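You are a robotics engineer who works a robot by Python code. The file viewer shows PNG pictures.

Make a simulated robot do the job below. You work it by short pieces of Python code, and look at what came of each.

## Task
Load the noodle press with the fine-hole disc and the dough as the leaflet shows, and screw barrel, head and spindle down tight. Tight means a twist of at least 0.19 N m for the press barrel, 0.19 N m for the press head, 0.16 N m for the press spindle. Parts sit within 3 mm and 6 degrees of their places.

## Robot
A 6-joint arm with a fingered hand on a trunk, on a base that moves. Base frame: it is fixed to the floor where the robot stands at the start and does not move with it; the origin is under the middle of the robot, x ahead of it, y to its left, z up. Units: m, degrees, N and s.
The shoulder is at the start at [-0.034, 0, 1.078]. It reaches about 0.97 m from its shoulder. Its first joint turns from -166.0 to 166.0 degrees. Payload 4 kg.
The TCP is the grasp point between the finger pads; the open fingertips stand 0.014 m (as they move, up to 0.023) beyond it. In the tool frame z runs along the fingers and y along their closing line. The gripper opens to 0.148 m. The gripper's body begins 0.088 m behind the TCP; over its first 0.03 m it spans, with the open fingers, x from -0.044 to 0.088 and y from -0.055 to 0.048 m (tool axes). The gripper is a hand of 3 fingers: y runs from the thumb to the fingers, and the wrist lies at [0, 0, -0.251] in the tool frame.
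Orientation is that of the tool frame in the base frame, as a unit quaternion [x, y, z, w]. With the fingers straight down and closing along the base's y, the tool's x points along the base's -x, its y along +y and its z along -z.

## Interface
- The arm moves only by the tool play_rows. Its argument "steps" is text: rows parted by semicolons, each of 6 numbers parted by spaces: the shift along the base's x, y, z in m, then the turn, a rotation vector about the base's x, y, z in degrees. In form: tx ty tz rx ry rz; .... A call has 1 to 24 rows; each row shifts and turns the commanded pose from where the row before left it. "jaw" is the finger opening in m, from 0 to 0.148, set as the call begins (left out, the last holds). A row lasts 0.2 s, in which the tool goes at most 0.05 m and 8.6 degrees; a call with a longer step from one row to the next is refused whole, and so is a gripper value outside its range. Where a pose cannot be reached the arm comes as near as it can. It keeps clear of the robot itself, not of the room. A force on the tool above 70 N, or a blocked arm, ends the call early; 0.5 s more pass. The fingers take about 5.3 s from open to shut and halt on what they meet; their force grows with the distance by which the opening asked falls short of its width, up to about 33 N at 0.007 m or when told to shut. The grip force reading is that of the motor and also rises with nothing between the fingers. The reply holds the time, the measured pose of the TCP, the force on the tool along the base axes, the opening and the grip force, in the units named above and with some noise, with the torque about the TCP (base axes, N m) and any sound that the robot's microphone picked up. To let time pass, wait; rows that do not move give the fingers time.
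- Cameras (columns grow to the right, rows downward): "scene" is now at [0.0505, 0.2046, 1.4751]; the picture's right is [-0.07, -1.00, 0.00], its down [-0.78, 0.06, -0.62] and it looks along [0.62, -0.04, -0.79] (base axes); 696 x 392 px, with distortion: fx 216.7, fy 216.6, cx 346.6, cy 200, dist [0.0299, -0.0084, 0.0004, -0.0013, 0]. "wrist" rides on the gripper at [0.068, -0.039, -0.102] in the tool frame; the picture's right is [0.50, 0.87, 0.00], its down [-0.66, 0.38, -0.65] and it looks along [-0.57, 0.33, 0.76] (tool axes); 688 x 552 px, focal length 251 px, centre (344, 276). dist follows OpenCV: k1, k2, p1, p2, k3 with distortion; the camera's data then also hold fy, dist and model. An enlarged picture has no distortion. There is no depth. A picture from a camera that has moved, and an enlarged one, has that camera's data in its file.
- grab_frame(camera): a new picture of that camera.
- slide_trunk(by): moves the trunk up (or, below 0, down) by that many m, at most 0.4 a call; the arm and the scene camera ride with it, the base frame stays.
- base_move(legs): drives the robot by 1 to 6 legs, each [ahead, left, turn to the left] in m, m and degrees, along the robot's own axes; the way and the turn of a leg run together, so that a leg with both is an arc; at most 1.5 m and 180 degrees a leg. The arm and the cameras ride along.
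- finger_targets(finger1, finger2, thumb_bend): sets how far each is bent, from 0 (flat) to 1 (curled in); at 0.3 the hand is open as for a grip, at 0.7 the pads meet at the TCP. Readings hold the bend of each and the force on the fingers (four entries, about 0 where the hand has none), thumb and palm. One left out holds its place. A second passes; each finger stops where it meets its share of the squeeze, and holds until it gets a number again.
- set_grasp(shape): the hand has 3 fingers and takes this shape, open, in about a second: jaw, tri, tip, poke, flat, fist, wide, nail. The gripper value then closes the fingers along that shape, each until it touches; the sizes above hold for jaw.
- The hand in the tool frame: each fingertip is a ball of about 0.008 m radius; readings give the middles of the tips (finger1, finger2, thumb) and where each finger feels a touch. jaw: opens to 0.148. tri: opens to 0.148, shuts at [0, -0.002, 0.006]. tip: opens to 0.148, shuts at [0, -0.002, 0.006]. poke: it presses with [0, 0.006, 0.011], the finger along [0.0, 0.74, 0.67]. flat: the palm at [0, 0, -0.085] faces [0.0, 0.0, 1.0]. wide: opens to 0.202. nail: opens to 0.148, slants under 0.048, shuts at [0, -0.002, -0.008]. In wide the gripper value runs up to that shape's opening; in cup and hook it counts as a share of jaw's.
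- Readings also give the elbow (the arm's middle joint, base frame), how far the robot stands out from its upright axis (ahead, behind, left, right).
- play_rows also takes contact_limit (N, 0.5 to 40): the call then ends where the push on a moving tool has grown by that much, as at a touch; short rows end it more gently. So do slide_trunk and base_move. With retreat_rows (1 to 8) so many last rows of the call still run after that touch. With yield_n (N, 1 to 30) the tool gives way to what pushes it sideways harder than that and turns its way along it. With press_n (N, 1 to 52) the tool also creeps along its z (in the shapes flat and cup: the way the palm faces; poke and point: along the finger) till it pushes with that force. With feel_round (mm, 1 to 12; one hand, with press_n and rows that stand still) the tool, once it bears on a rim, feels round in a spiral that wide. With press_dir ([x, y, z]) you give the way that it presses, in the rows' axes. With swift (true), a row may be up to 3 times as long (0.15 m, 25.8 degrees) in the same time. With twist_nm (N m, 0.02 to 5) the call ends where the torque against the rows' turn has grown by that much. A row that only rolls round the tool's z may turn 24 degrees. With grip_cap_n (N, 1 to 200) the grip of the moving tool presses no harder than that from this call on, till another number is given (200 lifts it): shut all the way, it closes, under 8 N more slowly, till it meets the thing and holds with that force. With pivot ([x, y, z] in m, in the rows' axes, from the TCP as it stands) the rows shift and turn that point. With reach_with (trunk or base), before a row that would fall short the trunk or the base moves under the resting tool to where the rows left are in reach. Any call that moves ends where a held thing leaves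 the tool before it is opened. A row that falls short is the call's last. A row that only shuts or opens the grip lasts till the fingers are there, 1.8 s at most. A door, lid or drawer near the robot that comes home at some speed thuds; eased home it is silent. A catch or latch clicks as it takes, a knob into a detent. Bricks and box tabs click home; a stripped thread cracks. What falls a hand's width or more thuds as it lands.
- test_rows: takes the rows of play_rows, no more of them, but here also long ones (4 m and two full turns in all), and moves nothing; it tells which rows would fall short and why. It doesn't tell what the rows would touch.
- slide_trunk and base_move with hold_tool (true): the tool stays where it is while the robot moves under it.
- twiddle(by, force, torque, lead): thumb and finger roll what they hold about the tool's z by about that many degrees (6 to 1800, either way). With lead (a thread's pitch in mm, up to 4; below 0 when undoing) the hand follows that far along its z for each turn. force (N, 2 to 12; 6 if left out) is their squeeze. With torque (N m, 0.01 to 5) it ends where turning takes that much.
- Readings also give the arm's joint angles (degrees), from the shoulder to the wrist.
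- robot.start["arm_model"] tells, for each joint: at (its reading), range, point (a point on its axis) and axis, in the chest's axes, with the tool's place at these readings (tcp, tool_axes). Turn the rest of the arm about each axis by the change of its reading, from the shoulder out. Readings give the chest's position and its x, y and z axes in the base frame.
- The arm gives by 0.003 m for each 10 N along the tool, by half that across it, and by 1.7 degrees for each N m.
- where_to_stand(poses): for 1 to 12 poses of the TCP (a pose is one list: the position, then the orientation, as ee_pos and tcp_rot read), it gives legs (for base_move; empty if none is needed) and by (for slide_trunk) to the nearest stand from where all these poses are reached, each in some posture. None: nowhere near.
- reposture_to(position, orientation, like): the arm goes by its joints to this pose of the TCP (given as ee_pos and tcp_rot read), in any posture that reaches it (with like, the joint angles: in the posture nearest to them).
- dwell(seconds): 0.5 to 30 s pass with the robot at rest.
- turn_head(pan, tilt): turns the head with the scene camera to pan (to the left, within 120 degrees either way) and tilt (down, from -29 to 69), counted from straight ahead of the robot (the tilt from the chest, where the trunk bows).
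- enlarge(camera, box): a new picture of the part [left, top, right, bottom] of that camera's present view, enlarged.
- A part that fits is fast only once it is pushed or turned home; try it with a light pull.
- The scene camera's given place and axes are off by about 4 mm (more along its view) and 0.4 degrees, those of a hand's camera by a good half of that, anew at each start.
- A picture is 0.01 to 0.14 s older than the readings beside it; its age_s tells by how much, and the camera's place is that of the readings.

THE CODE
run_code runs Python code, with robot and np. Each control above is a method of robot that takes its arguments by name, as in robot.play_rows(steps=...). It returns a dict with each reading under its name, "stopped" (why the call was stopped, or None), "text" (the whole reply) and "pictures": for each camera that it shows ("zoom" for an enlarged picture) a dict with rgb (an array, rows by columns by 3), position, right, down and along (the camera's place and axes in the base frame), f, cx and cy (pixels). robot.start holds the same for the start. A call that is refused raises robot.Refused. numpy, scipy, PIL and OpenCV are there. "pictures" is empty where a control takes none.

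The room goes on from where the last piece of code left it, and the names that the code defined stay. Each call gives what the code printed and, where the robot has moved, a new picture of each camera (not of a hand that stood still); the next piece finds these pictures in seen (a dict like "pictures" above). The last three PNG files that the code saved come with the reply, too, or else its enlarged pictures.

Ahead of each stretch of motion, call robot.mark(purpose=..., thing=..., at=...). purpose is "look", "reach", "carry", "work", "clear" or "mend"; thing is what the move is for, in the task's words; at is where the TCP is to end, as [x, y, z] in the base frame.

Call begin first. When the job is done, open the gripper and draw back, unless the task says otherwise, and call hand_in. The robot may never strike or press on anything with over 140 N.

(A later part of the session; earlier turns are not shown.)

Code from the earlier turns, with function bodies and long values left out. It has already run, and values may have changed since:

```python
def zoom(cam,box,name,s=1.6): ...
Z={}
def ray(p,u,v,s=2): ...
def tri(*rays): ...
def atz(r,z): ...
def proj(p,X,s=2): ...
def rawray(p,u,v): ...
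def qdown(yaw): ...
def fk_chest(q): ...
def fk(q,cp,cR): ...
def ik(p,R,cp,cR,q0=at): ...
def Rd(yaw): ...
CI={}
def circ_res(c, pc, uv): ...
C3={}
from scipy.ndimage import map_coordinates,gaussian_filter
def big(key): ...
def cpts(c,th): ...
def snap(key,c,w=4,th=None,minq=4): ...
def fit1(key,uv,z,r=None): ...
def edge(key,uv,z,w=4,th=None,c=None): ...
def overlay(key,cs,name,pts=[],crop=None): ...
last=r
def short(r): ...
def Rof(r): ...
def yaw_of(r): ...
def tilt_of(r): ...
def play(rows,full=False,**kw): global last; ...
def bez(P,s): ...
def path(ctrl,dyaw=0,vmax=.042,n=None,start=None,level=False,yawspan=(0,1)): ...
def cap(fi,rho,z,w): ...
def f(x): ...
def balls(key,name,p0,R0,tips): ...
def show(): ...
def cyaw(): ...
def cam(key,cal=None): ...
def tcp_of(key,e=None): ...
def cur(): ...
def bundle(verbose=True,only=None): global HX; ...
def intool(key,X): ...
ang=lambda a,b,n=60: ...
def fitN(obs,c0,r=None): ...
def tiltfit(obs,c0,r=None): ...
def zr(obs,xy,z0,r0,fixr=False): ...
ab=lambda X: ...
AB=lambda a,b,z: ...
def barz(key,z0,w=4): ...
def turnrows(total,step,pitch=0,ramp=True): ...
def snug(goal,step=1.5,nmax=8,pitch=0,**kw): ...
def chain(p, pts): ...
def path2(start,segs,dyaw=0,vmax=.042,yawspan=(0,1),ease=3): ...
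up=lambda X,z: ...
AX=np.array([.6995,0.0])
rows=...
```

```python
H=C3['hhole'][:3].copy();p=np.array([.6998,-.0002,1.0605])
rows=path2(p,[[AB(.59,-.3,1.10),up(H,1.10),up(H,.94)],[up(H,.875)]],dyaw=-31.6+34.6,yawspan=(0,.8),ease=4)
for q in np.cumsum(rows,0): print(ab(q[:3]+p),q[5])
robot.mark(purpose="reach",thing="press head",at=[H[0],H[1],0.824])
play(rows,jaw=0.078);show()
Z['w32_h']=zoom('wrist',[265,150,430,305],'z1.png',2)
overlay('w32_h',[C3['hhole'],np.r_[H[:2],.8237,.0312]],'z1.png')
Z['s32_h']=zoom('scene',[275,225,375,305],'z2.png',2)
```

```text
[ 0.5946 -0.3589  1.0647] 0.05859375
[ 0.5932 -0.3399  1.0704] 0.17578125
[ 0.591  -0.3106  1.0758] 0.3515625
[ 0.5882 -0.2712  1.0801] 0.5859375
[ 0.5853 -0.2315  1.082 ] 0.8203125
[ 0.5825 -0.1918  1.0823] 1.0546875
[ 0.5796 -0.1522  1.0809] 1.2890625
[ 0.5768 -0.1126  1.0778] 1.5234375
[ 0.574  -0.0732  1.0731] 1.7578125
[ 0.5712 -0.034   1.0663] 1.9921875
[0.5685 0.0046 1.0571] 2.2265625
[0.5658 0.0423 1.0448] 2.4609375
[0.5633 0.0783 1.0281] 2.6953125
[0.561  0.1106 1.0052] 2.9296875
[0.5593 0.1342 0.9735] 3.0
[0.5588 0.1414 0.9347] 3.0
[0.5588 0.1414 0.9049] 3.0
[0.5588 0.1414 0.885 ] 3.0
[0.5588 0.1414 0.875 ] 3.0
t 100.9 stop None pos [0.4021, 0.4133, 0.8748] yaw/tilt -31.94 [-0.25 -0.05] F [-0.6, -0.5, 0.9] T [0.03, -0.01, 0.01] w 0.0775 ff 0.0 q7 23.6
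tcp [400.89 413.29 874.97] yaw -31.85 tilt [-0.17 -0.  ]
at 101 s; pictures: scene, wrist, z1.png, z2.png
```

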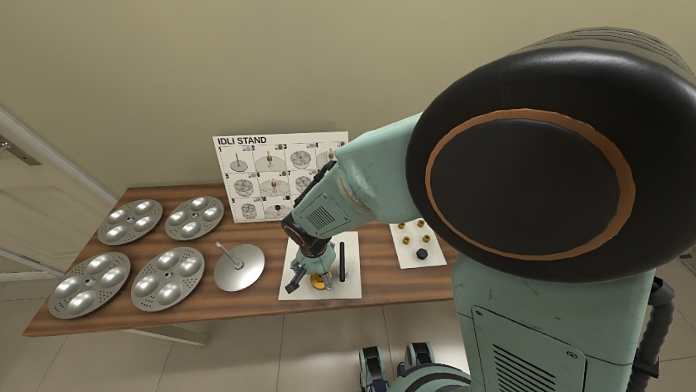

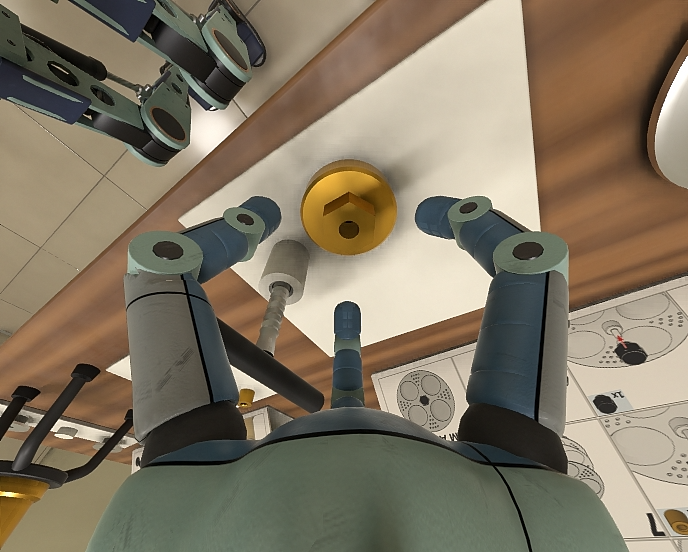

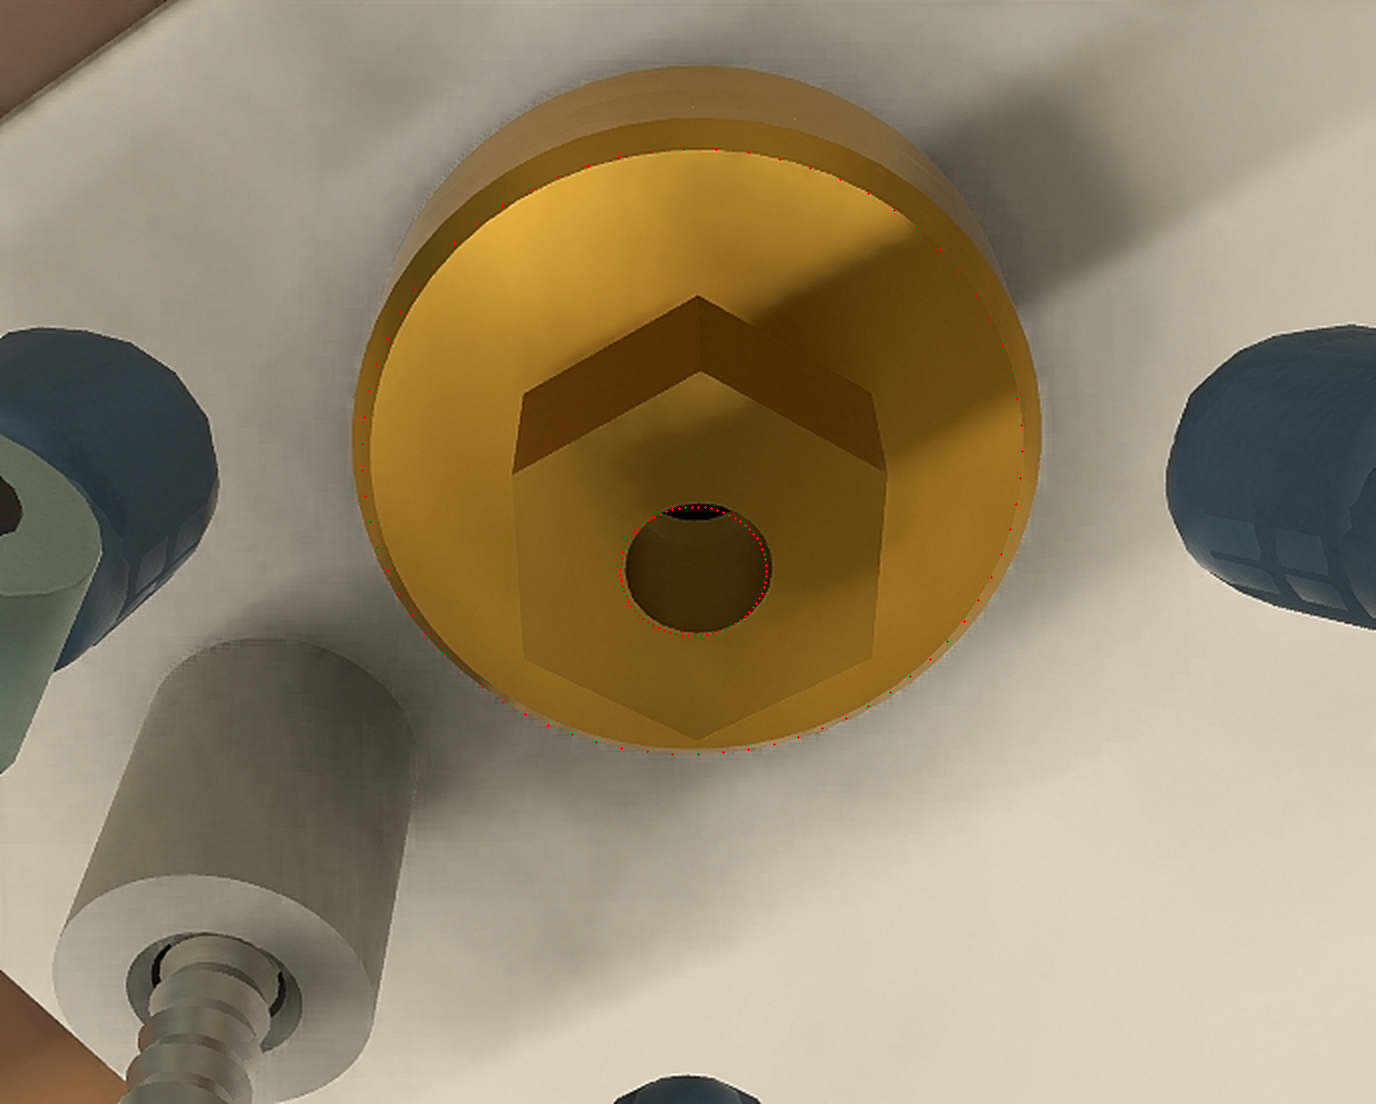

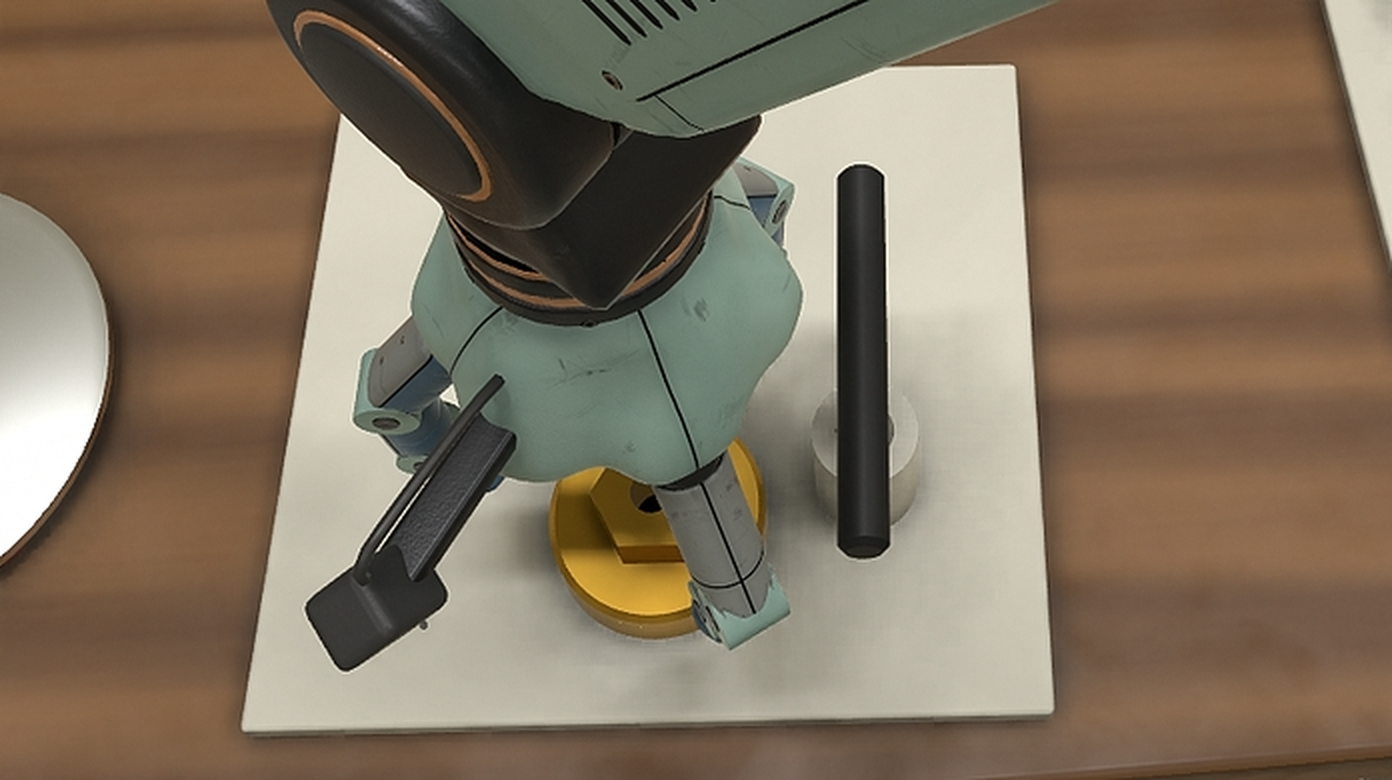

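```python
Z['w32_sp']=zoom('wrist',[200,230,350,420],'z2.png',2)
CI['hhole'].append(edge('w32_h',[(626,570),(699,503),(773,568),(699,633)],.84,3))
CI['htopc']=[edge('w32_h',[(370,460),(697,150),(1024,445),(697,748)],.8237,3),edge('w21_h',[(349,720),(490,585),(818,910),(690,1040)],.8237,3),edge('s20_parts',None,.8237,3,c=np.r_[H[:2],.8237,.031])]
C3['htopc']=np.r_[H[:2],.8237,.031]
CI['hold'].append(edge('w32_h',[(53,970),(190,875),(373,1010),(300,1097)],.849,3))
for k in ['pb29','st29']: CI.pop(k,None)
bundle(only=['w32','hhole','htopc','hold','m4','m3'])
H=C3['htopc'][:3].copy();p=tcp_of('w32_h')[0];print(p,H-p)
print('chamfer',zr([('w32_h',[(352,440),(695,118),(1042,430)])],H[:2],.822,.033))
print('bottom',zr([('w32_h',[(693,66),(560,97),(830,99)]),('w6_sp',[(820,279),(720,298)])],H[:2],.807,.0328,True))
```

```text
w32_h [0.4006 0.4143 0.84   0.0064] 90
w32_h [0.4008 0.4143 0.8237 0.0308] 84
w21_h [0.4011 0.4139 0.8237 0.031 ] 73
s20_parts [0.4012 0.4138 0.8237 0.031 ] 90
w32_h [0.4423 0.3651 0.849  0.0159] 68
scene [0.2927 0.3405 0.2775] [-0.7353  1.8839  2.1418] sd [0.659  1.3821 1.6278]
wrist [ 0.2053 -0.048  -0.0735] [-1.8291 -1.0301 -2.1181] tool [ 0.9589 -2.6658 -0.9313] sd [0.0482 0.0496 0.0543] [0.2507 1.3139 1.5146]
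w32 [-0.0163 -0.0053  0.007 ] [-0.3102  0.3403 -0.5181]
m3 [0.4081 0.2833 0.8058] [0.2 0.3]
m4 [0.2951 0.493  0.8058] [0.5 1.1 0.9]
hhole [401.16 414.   839.52   6.48] [0.2 0.2 0.3 0.2 0.3]
hold [443.32 364.31 848.53  16.  ] [0.3 0.4 0.3]
htopc [401.14 413.99 823.52  30.97] [0.3 0.3 0.3]
hand [ 60.5986 -42.0632   8.4959  53.262   -8.9382   7.9332] [0.3 0.5 0.5 0.7 0.2 0.7]
[0.4008 0.413  0.8756] [ 0.0003  0.001  -0.0521]
chamfer (array([821.7,  33. ]), array([ 0.8, -0. , -0.8]))
bottom (array([806.8,  32.8]), array([-1.8,  0.1,  3.9, -0.1, -1.1]))
at 101 s; pictures: z2.png
```

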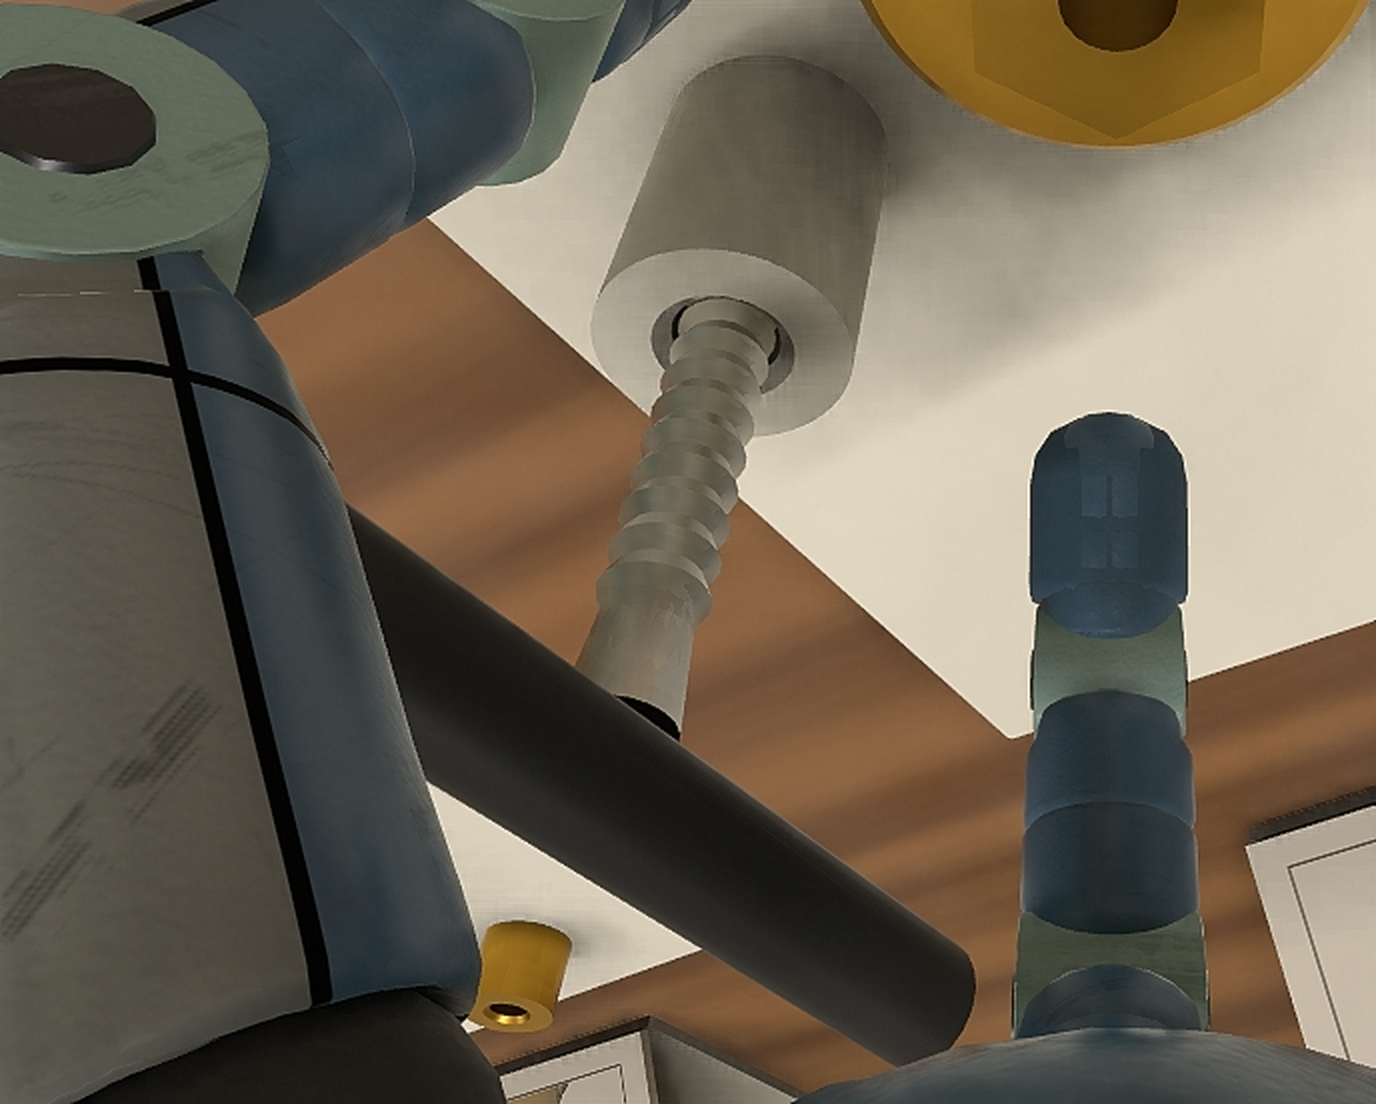

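```python
tg=H+[-.0002,-.0004,0]
play(path([up(tg,.855),up(tg,.8245)],start=p,vmax=.016))
assert abs(last['ft_force'][2])<3
play([[0]*6]*3,jaw=0.055,grip_cap_n=14,full=True)
Z['w33_h']=zoom('wrist',[265,175,430,330],'z1.png',2)
overlay('w33_h',[C3['hhole'],C3['htopc']],'z1.png')
```

```text
t 102.6 stop None pos [0.4009, 0.4152, 0.8243] yaw/tilt -31.94 [-0.25 -0.05] F [-0.6, -0.1, -0.4] T [0.01, -0.03, 0.0] w 0.0775 ff 0.2 q7 26.2
time: 103.9
ee_pos: [0.4009, 0.4154, 0.824]
tcp_rot: [0.275, 0.961, -0.001, -0.002]
ft_force: [-0.6, 1.6, 0.2]
mean force: [0.01, 0.26, -0.02]
wrist_torque: [0.01, 0.01, -0.02]
width: 0.0626
finger_force: 14.2
shape: jaw
bend: [0.55, 0.54, 0.53]
finger forces: [11.3, 12.1, 0.1, 0.0, 11.8, 0.0]
fingertips: [[0.0327, 0.0185, 0.0051], [-0.0328, 0.0201, 0.0051], [-0.0006, -0.0393, 0.0052]]
touch: [[0.0279, 0.0153, 0.0047], [-0.029, 0.0159, 0.0054], [-0.001, -0.0335, 0.0046]]
joint angles: [-40.2, 25.1, 0.0, 123.2, -14.2, 25.0, 26.3]
elbow: [0.3773, 0.2353, 1.3697]
joints allow a turn about the tool's z of: [140.0, -200.0]
trunk travel left (down, up): [-0.23, 0.087]
robot x, y, heading: [0.3009, 0.0435, 31.5]
stands out: [0.347, 0.301, 0.34, 0.26]
chest position: [0.2476, 0.0106, 1.0825]
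chest axes: [[0.8393, 0.5177, -0.1661], [-0.525, 0.8511, 0.0], [0.1414, 0.0872, 0.9861]]
head pan, tilt: [-4.1, 51.8]
at 104 s; pictures: scene, wrist, z1.png
```

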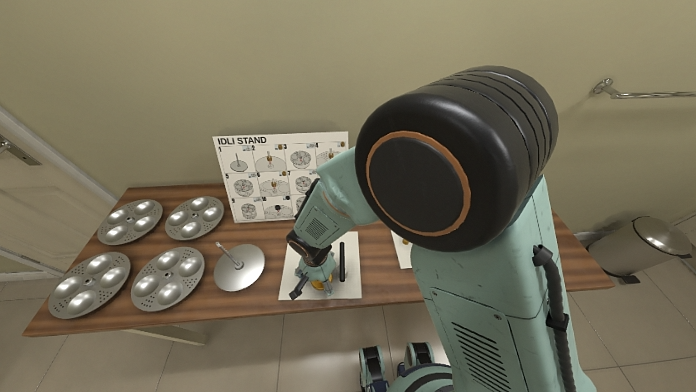

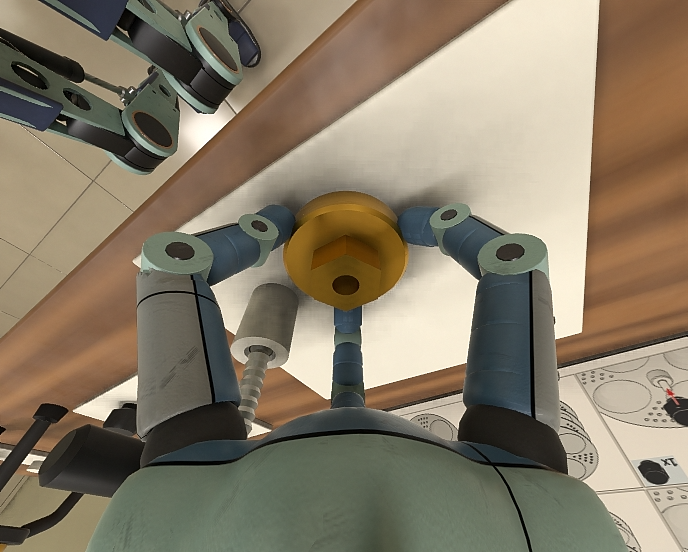

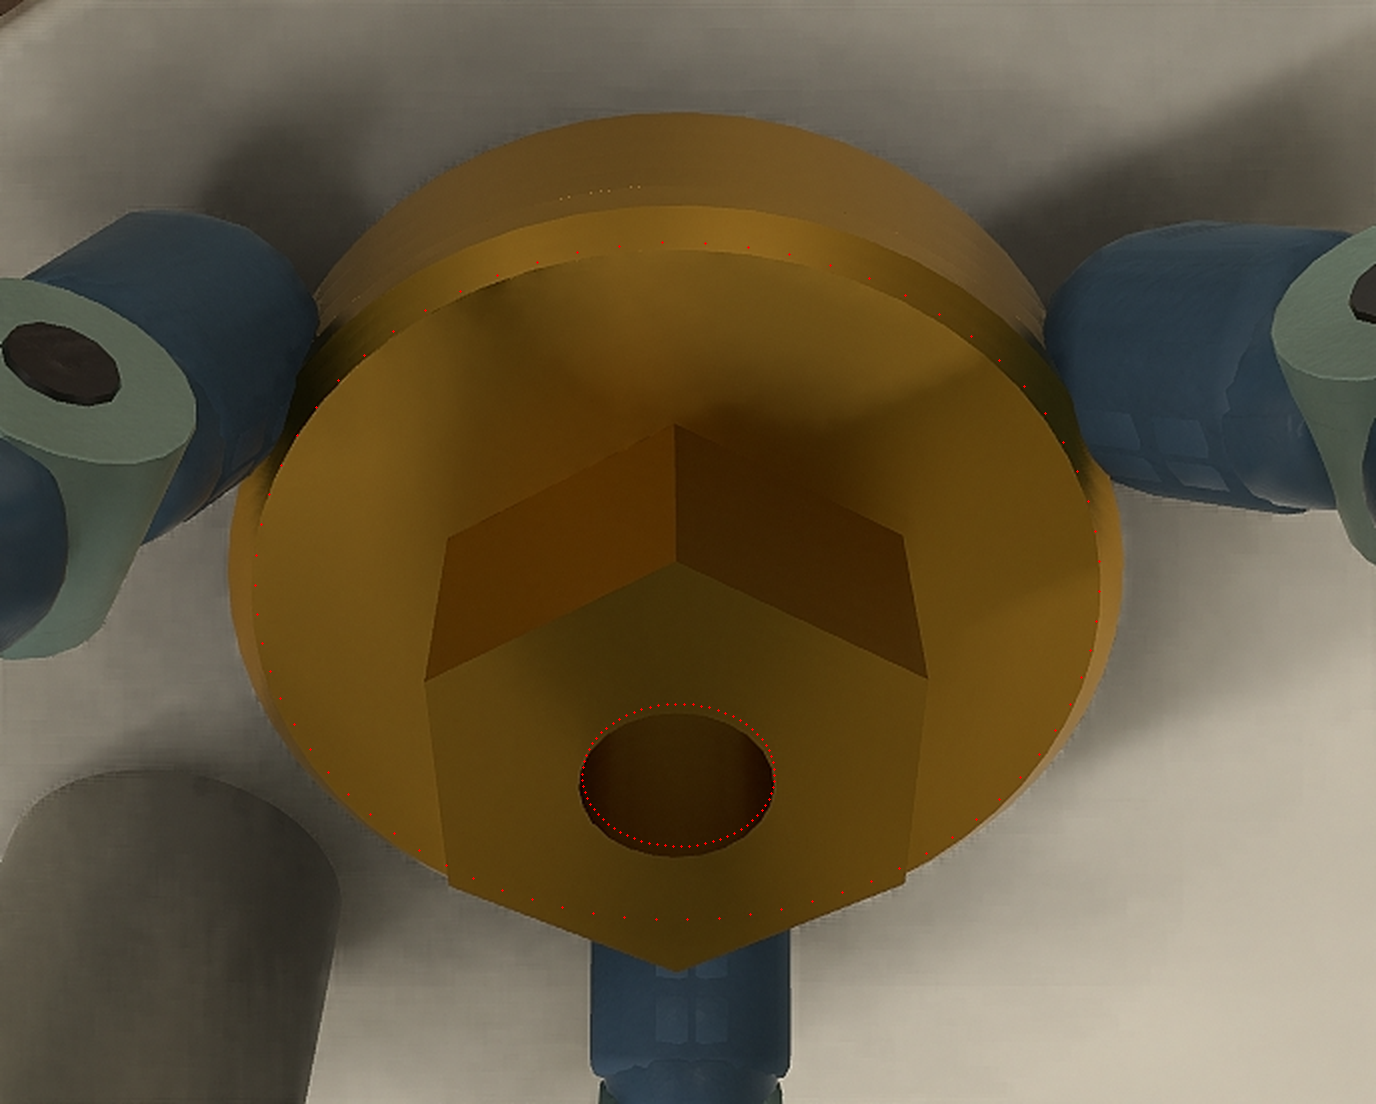

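```python
p=up(H,.8243)+[0,.0005,0];AX=np.array([.6998,-.0002])
rows=path2(p,[[up(p,.945)],[up(p,1.11),up(AX,1.16),up(AX,1.052)]],dyaw=62+31.9,yawspan=(.24,.95),ease=4,vmax=.040)
for q in np.cumsum(rows,0): print(ab(q[:3]+p),q[5])
robot.mark(purpose="carry",thing="press head",at=[AX[0],AX[1],1.028])
play(rows);show()
Z['w34_h']=zoom('wrist',[255,135,440,320],'z1.png',2)
overlay('w34_h',[C3['lip'],C3['colF']],'z1.png')
Z['s34_h']=zoom('scene',[480,185,580,250],'z2.png',2)
overlay('s34_h',[C3['lip'],C3['colF']],'z2.png')
```

```text
[0.5591 0.1419 0.8338] 0.0
[0.5591 0.1419 0.8527] 0.0
[0.5591 0.1419 0.8812] 0.0
[0.5591 0.1419 0.9191] 0.0
[0.5592 0.1409 0.957 ] 0.0
[0.5602 0.127  0.9919] 0.0
[0.562  0.1017 1.0198] 6.543068939955527
[0.5641 0.0708 1.0416] 13.503780578206083
[0.5665 0.0371 1.0589] 20.46449221645664
[0.569  0.002  1.0728] 27.425203854707192
[ 0.5716 -0.0341  1.0841] 34.38591549295775
[ 0.5742 -0.0709  1.0931] 41.346627131208315
[ 0.5768 -0.108   1.1001] 48.307338769458866
[ 0.5795 -0.1455  1.1051] 55.268050407709424
[ 0.5822 -0.1832  1.1082] 62.22876204595998
[ 0.5849 -0.221   1.1092] 69.18947368421054
[ 0.5875 -0.2588  1.1076] 76.1501853224611
[ 0.5902 -0.2962  1.1026] 83.11089696071166
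[ 0.5928 -0.3325  1.0921] 90.0716085989622
[ 0.5945 -0.3565  1.0771] 93.9
[ 0.5952 -0.3665  1.0613] 93.9
[ 0.5953 -0.3679  1.052 ] 93.9
t 108.8 stop None pos [0.7001, -0.0002, 1.0519] yaw/tilt 61.85 [-0.26 -0.02] F [0.7, 0.5, -3.0] T [0.03, -0.02, 0.05] w 0.0623 ff 13.5 q7 -161.8
tcp [ 699.34   -0.35 1051.44] yaw 61.92 tilt [-0.39  0.09]
at 109 s; pictures: scene, wrist, z1.png, z2.png
```

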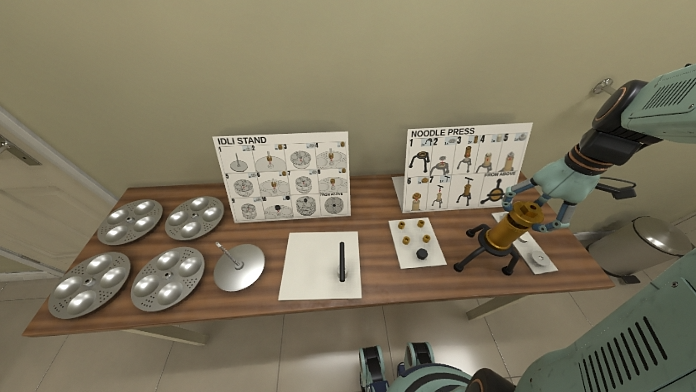

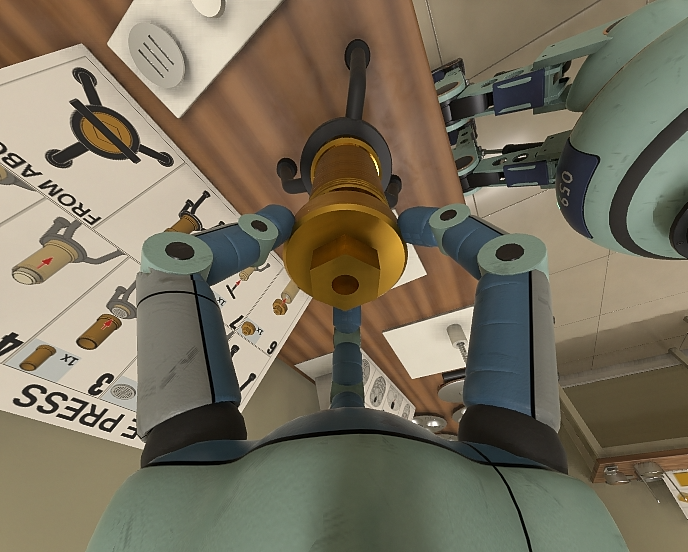

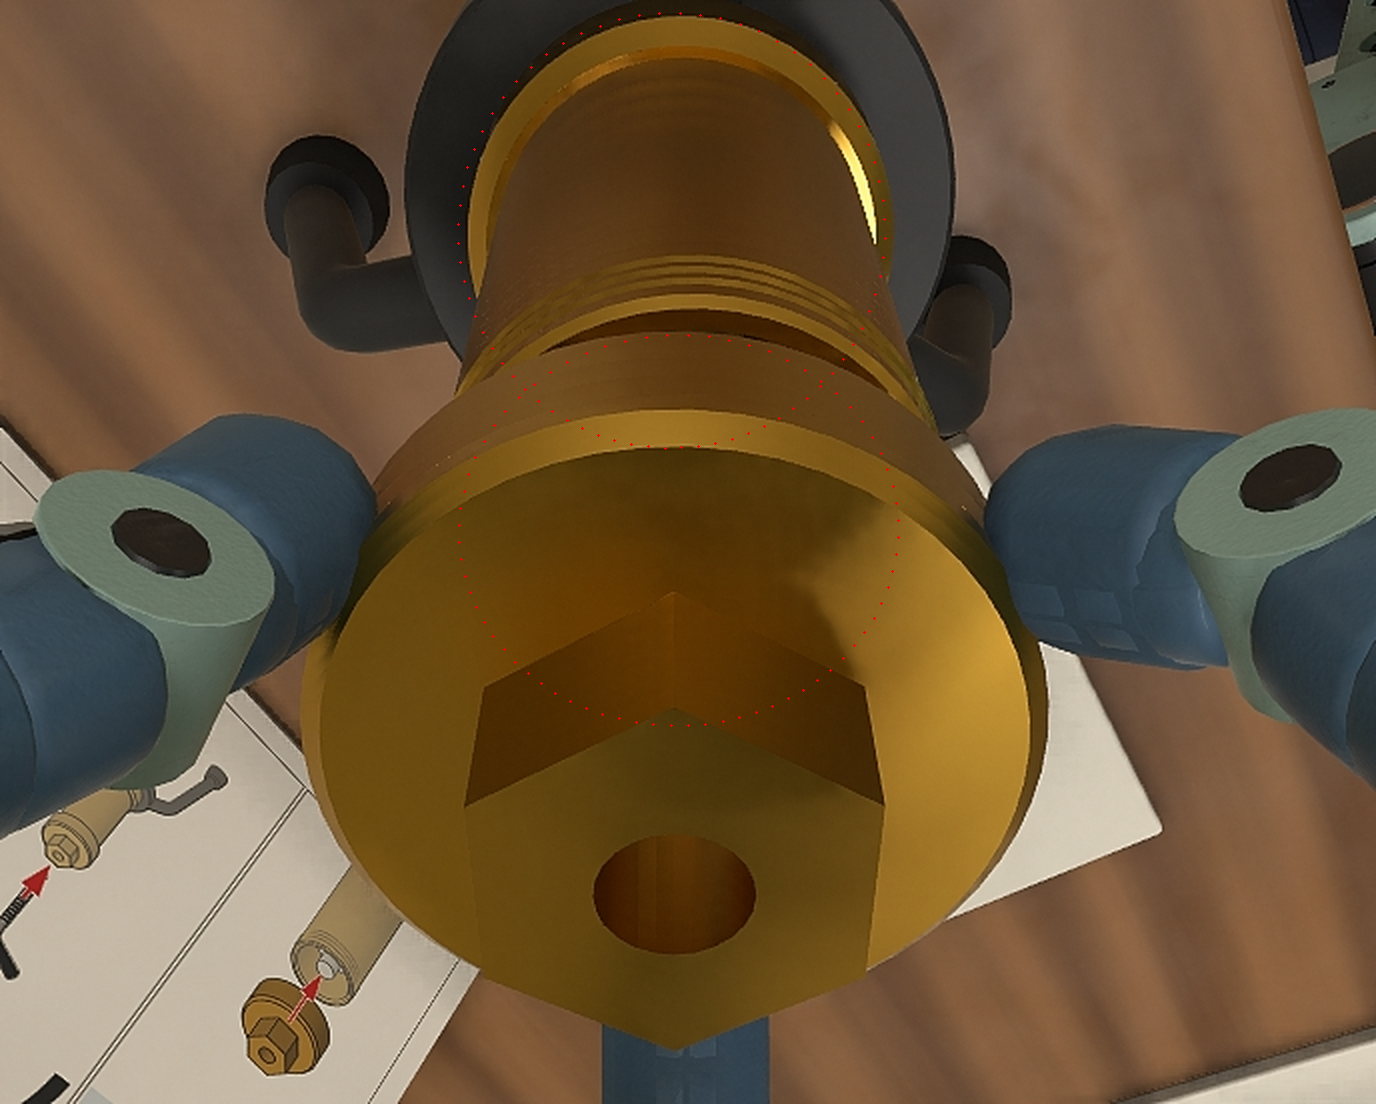

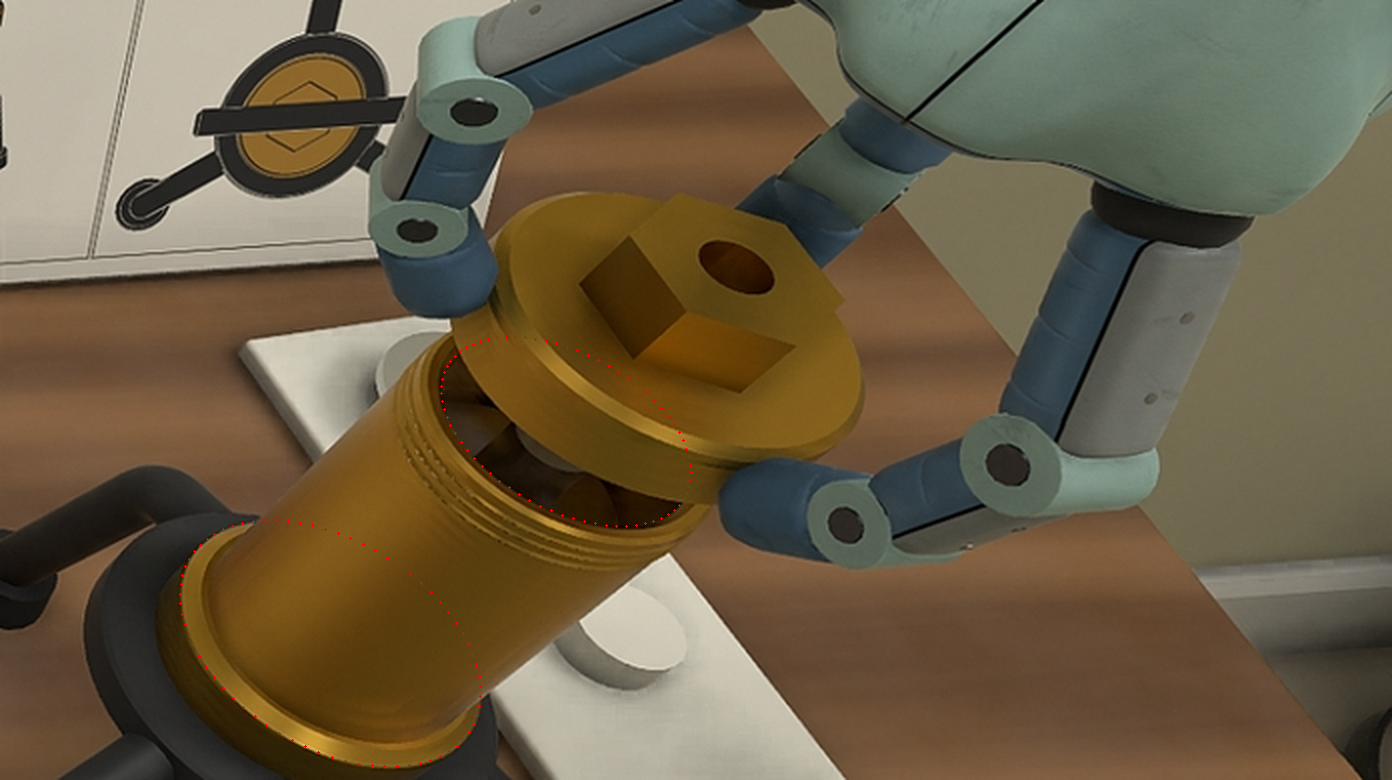

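```python
CI['colF'].append(edge('w34_h',[(468,230),(680,15),(893,230),(530,75),(830,75)],.9216,4,th=ang(272-95,272+95)))
CI['colF'].append(edge('s34_h',None,.9216,4,c=C3['colF'],th=ang(152-80,152+80)))
CI['lip'].append(edge('s34_h',None,1.0122,4,c=C3['lip'],th=np.r_[ang(60,110,25),ang(195,235,25)]))
# outer edge of the rim's flat top
CI['rim']=[edge('w34_h',[(540,353),(688,309),(885,390),(780,325),(600,324)],1.014,3,th=ang(272-45,272+30)),
 edge('w31_p',[(358,660),(682,364),(1004,660),(450,452),(910,447)],1.014,3,th=ang(175-85,175+85)),
 edge('w29_p',[(396,560),(686,305),(977,560),(480,381),(890,378)],1.014,3,th=ang(175-85,175+85))]
C3['rim']=np.r_[AX,1.014,.027]
CI['lip'].append(edge('w31_p',[(403,660),(682,403),(959,660),(500,465),(860,462)],1.0122,3,th=ang(175-85,175+85)))
CI['colF'].append(edge('w31_p',[(402,280),(675,8),(948,280)],.9216,4,th=ang(175-95,175+95)))
CI['h34']=[edge('w34_h',[(320,730),(680,447),(1030,730),(430,530),(920,525),(440,938),(910,942)],1.051,4,th=ang(272-135,272+135)),
 edge('s34_h',[(509,265),(590,195),(859,375),(770,445),(600,392)],1.051,3,th=ang(20,290))]
C3['h34']=np.r_[AX,1.051,.031]
CI['hh34']=[edge('w34_h',[(594,893),(675,834),(756,893),(675,954)],1.067,3),edge('s34_h',[(699,256),(722,240),(774,278),(752,294)],1.067,3)]
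C3['hh34']=np.r_[AX,1.067,.0065]
bundle(only=['w34','s34','lip','colF','rim','h34','hh34','seat_out'])
print(tcp_of('w34_h'));tiltfit(CI['h34'],C3['h34'],r=.03097);
```

```text
w34_h [ 0.6987 -0.      0.9216  0.0325] 60
s34_h [ 0.6997 -0.0002  0.9216  0.0326] 60
s34_h [0.6989 0.0003 1.0122 0.0234] 32
w34_h [ 0.6988 -0.0001  1.014   0.0269] 60
w31_p [ 0.7001 -0.0017  1.014   0.027 ] 54
w29_p [ 0.6998 -0.0002  1.014   0.0269] 50
w31_p [ 0.7002 -0.0017  1.0122  0.0235] 59
w31_p [ 0.7002 -0.0018  0.9216  0.0326] 60
w34_h [ 0.7007 -0.      1.051   0.0308] 54
s34_h [0.7012 0.0005 1.051  0.0309] 53
w34_h [ 0.7009 -0.0001  1.067   0.0065] 85
s34_h [0.7012 0.0005 1.067  0.0065] 90
scene [0.3068 0.3466 0.282 ] [-0.8363  2.0477  1.8912] sd [0.6514 1.3622 1.6297]
wrist [ 0.1967 -0.0621 -0.0834] [-1.7873 -1.0989 -2.1925] tool [ 1.0671 -2.6799 -0.9427] sd [0.0445 0.0462 0.0511] [0.2315 1.3202 1.5223]
s34 [ 0.0163  0.0079 -0.0024] [ 0.0302 -0.0394 -0.0497]
w34 [ 0.0327 -0.0722 -0.0409] [-0.5996  0.1598 -0.3728]
seat_out [699.33   0.   919.01  27.51] [0.4 0.2 0.2 0.4 0.3 0.4 0.4 0.3 0.2]
lip [ 699.83   -0.31 1011.92   23.47] [0.3 0.4 0.3 0.3 0.4 0.8 0.3]
colF [699.72  -0.28 921.86  32.51] [0.3 0.2 0.3 0.3 0.3 0.2 0.3]
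rim [ 699.52   -0.28 1014.13   26.91] [0.4 0.3 0.3]
h34 [ 701.51    0.07 1050.95   30.94] [0.5 0.5]
hh34 [ 701.62    0.05 1066.92    6.5 ] [0.3 0.3]
hand [ 60.6593 -42.0666   8.5569  53.3067  -8.9373   7.9879] [0.3 0.5 0.5 0.7 0.2 0.6]
(array([ 0.7001, -0.0005,  1.0518]), array([[-0.471 , -0.8821, -0.0053],
       [-0.8821,  0.471 ,  0.001 ],
       [ 0.0016,  0.0052, -1.    ]]))
circle [ 701.5171    0.1324 1050.919    30.9699] rot [0.1518 0.3039] rms 0.3237458264046979
at 109 s; pictures: none, as the robot has not moved
```

```python
rows=[[-.001,-.0002,-.004,-.05,-.15,0],[-.00085,-.00015,-.0045,-.05,-.15,0],[0,0,-.005,0,0,0],[0,0,-.004,0,0,0],[0,0,-.002,0,0,0]]+[[0,0,-.0012,0,0,0]]*10
play(rows,contact_limit=5,full=True);show()
Z['w35_h']=zoom('wrist',[255,135,440,320],'z1.png',2)
Z['s35_h']=zoom('scene',[480,185,580,250],'z2.png',2)
def headz(key,z0):
    c=np.r_[.6997,-.0003,z0,.00648];best=None;im=big(key).mean(2)
    for dz in np.arange(-.008,.0081,.0003):
        q2=proj(cam(key),cpts(c+[0,0,dz,.0006],ang(0,360,72)));q1=proj(cam(key),cpts(c+[0,0,dz,-.0006],ang(0,360,72)))
        sc=np.mean(map_coordinates(im,q2.T[::-1],order=1)-map_coordinates(im,q1.T[::-1],order=1))
        if best is None or sc>best[0]: best=(sc,dz)
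    c=c+[0,0,best[1],0]
    e=edge(key,None,c[2],4,c=c);z=zr([e],c[:2],c[2],c[3],True)
    print('head hole z',z[0][0],'rms',np.sqrt(np.mean(z[1]**2)),'xy',fit1(key,e[1],z[0][0]/1e3)[0]*1e3);return z[0][0]/1e3
hz=headz('s35_h',last['ee_pos'][2]+.015)
```

```text
time: 112.1
ee_pos: [0.6984, -0.0001, 1.0251]
tcp_rot: [-0.515, 0.857, -0.003, 0.003]
ft_force: [-0.3, -0.2, -1.1]
wrist_torque: [-0.04, -0.02, 0.01]
width: 0.0623
finger_force: 14.1
shape: jaw
bend: [0.55, 0.54, 0.53]
finger forces: [11.6, 13.2, 0.1, 0.1, 13.4, 0.1]
fingertips: [[0.0322, 0.0182, 0.0048], [-0.0328, 0.019, 0.0056], [-0.0006, -0.0393, 0.0052]]
touch: [[0.028, 0.0144, 0.005], [-0.0291, 0.0156, 0.0061], [-0.0011, -0.0341, 0.0047]]
joint angles: [38.2, 4.6, 0.0, 111.3, 6.9, 56.4, -161.9]
elbow: [0.3919, 0.0495, 1.4336]
joints allow a turn about the tool's z of: [330.0, -10.0]
trunk travel left (down, up): [-0.23, 0.087]
robot x, y, heading: [0.3009, 0.0435, 31.5]
stands out: [0.372, 0.301, 0.34, 0.342]
chest position: [0.2476, 0.0105, 1.0824]
chest axes: [[0.8393, 0.5177, -0.1661], [-0.525, 0.8511, 0.0], [0.1414, 0.0872, 0.9861]]
head pan, tilt: [-4.1, 51.8]
stopped in row 14: the force on the tool changed by as much as was asked; the commanded pose now lies on the row's line, as far along as the tool got
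tcp [ 698.19   -0.21 1025.97] yaw 61.88 tilt [ 0.5  -0.01]
s35_h [ 0.6996 -0.0002  1.0411  0.0065] 90
head hole z 1041.0 rms 0.15670212364724212 xy [ 699.6926   -0.2624 1041.        6.4739]
at 112 s; pictures: scene, wrist, z1.png, z2.png
```

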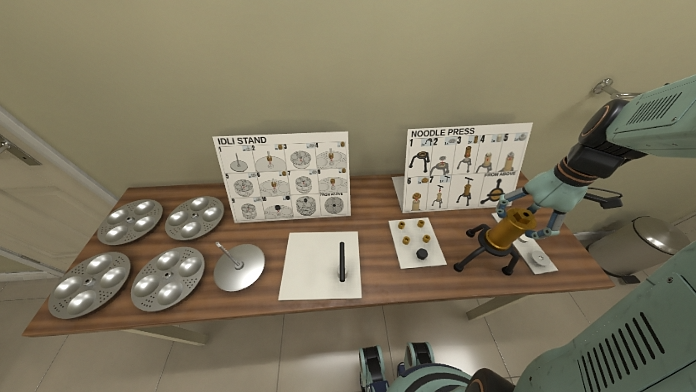

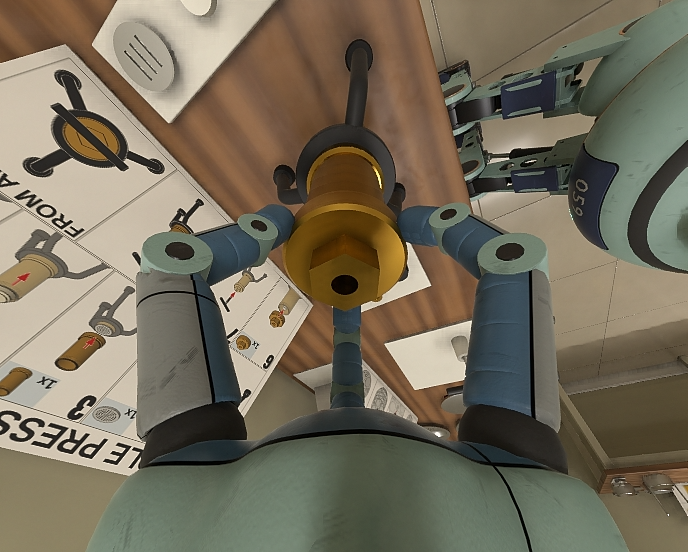

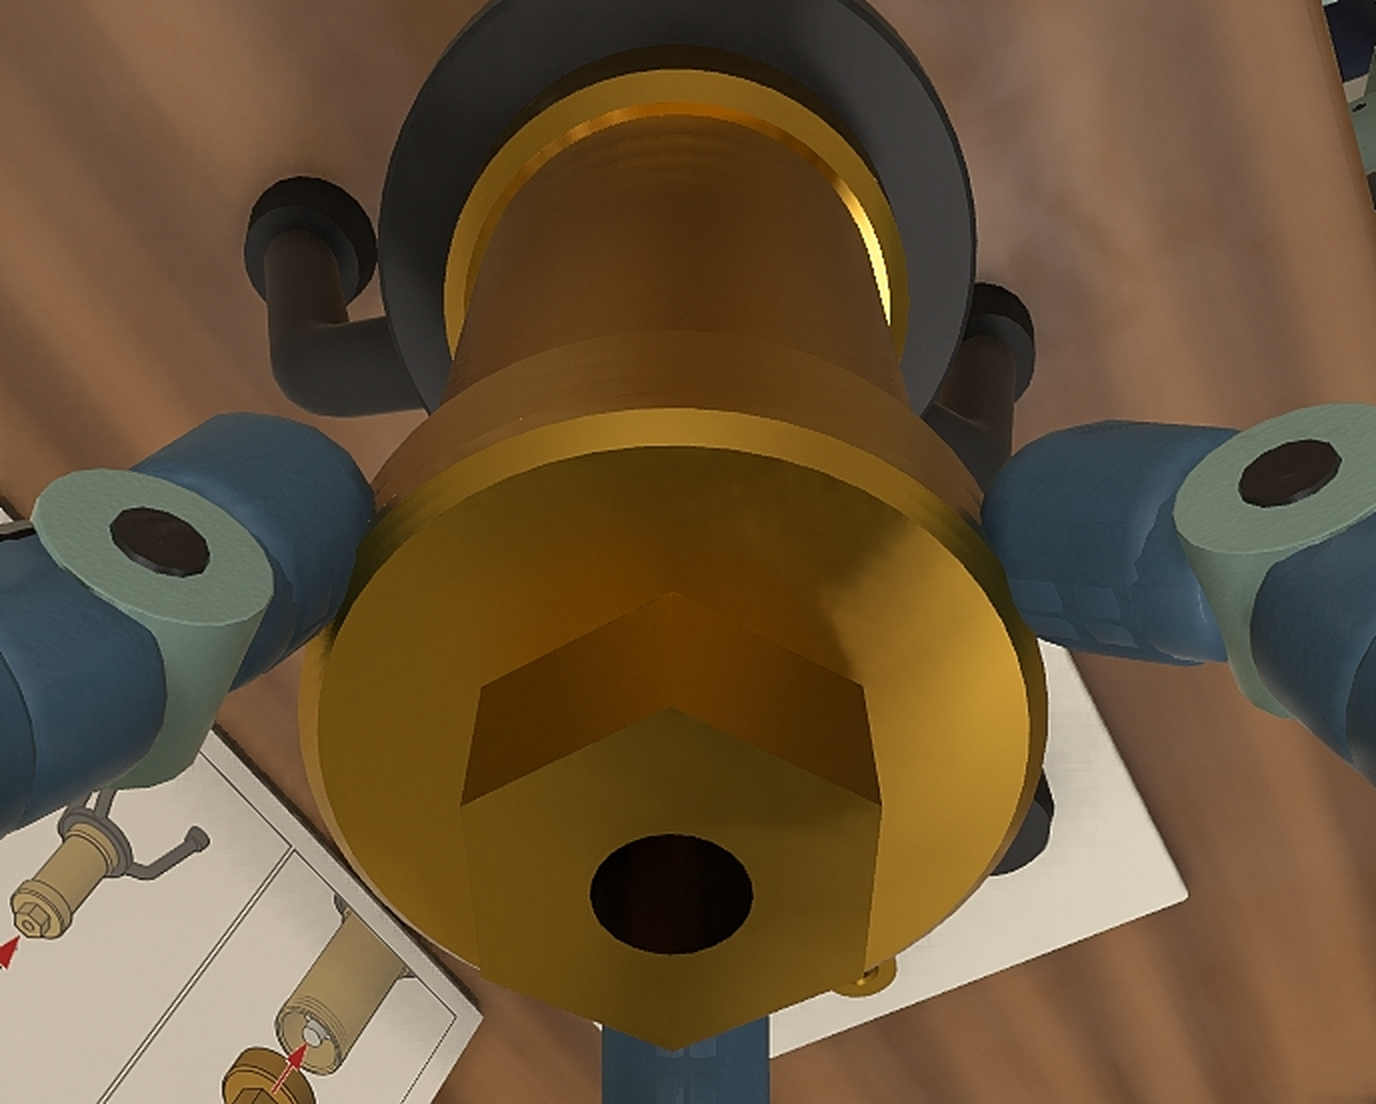

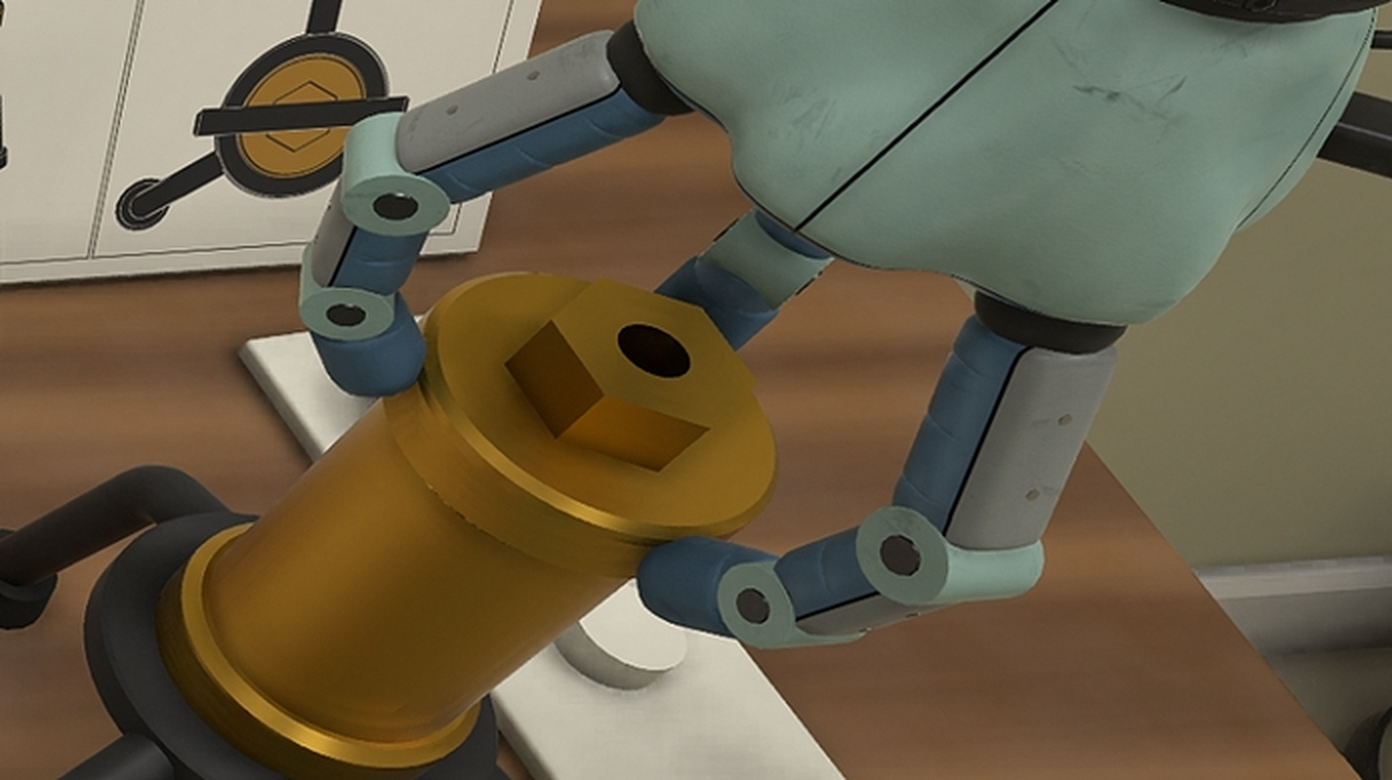

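```python
robot.mark(purpose="work",thing="press head",at=[0.6997,0.0,1.020])
rows=turnrows(-156,13,.003);rows[0][4]=.25
play(rows,press_n=3,twist_nm=0.20,pivot=[.0014,.0004,0],full=True);show()
Z['s36_h']=zoom('scene',[450,195,560,280],'z2.png',2)
hz=headz('s36_h',hz)
```

```text
time: 115.1
ee_pos: [0.7015, 0.0018, 1.0238]
tcp_rot: [0.731, 0.683, -0.001, -0.001]
ft_force: [0.7, -0.6, -0.2]
wrist_torque: [0.02, -0.01, 0.06]
width: 0.0623
finger_force: 13.0
shape: jaw
bend: [0.55, 0.54, 0.53]
finger forces: [11.0, 13.7, 0.0, 0.1, 13.4, 0.0]
fingertips: [[0.0322, 0.0182, 0.0048], [-0.0328, 0.019, 0.0056], [-0.0006, -0.0393, 0.0052]]
touch: [[0.0285, 0.0147, 0.0051], [-0.0285, 0.0163, 0.0051], [-0.0006, -0.0348, 0.0055]]
joint angles: [38.1, 5.4, 0.0, 110.4, 7.0, 57.0, -6.0]
elbow: [0.3969, 0.0474, 1.4323]
joints allow a turn about the tool's z of: [170.0, -160.0]
trunk travel left (down, up): [-0.23, 0.087]
robot x, y, heading: [0.3009, 0.0435, 31.5]
stands out: [0.389, 0.301, 0.34, 0.321]
chest position: [0.2477, 0.0104, 1.0824]
chest axes: [[0.8393, 0.5177, -0.1661], [-0.525, 0.8511, 0.0001], [0.1414, 0.0871, 0.9861]]
head pan, tilt: [-4.1, 51.8]
tcp [ 701.22    0.07 1024.05] yaw -93.83 tilt [-0.14 -0.03]
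s36_h [ 0.6999 -0.0002  1.0396  0.0064] 90
head hole z 1039.7 rms 0.5330207417269155 xy [ 699.8082   -0.154  1039.7       6.447 ]
at 115 s; pictures: scene, wrist, z2.png
```

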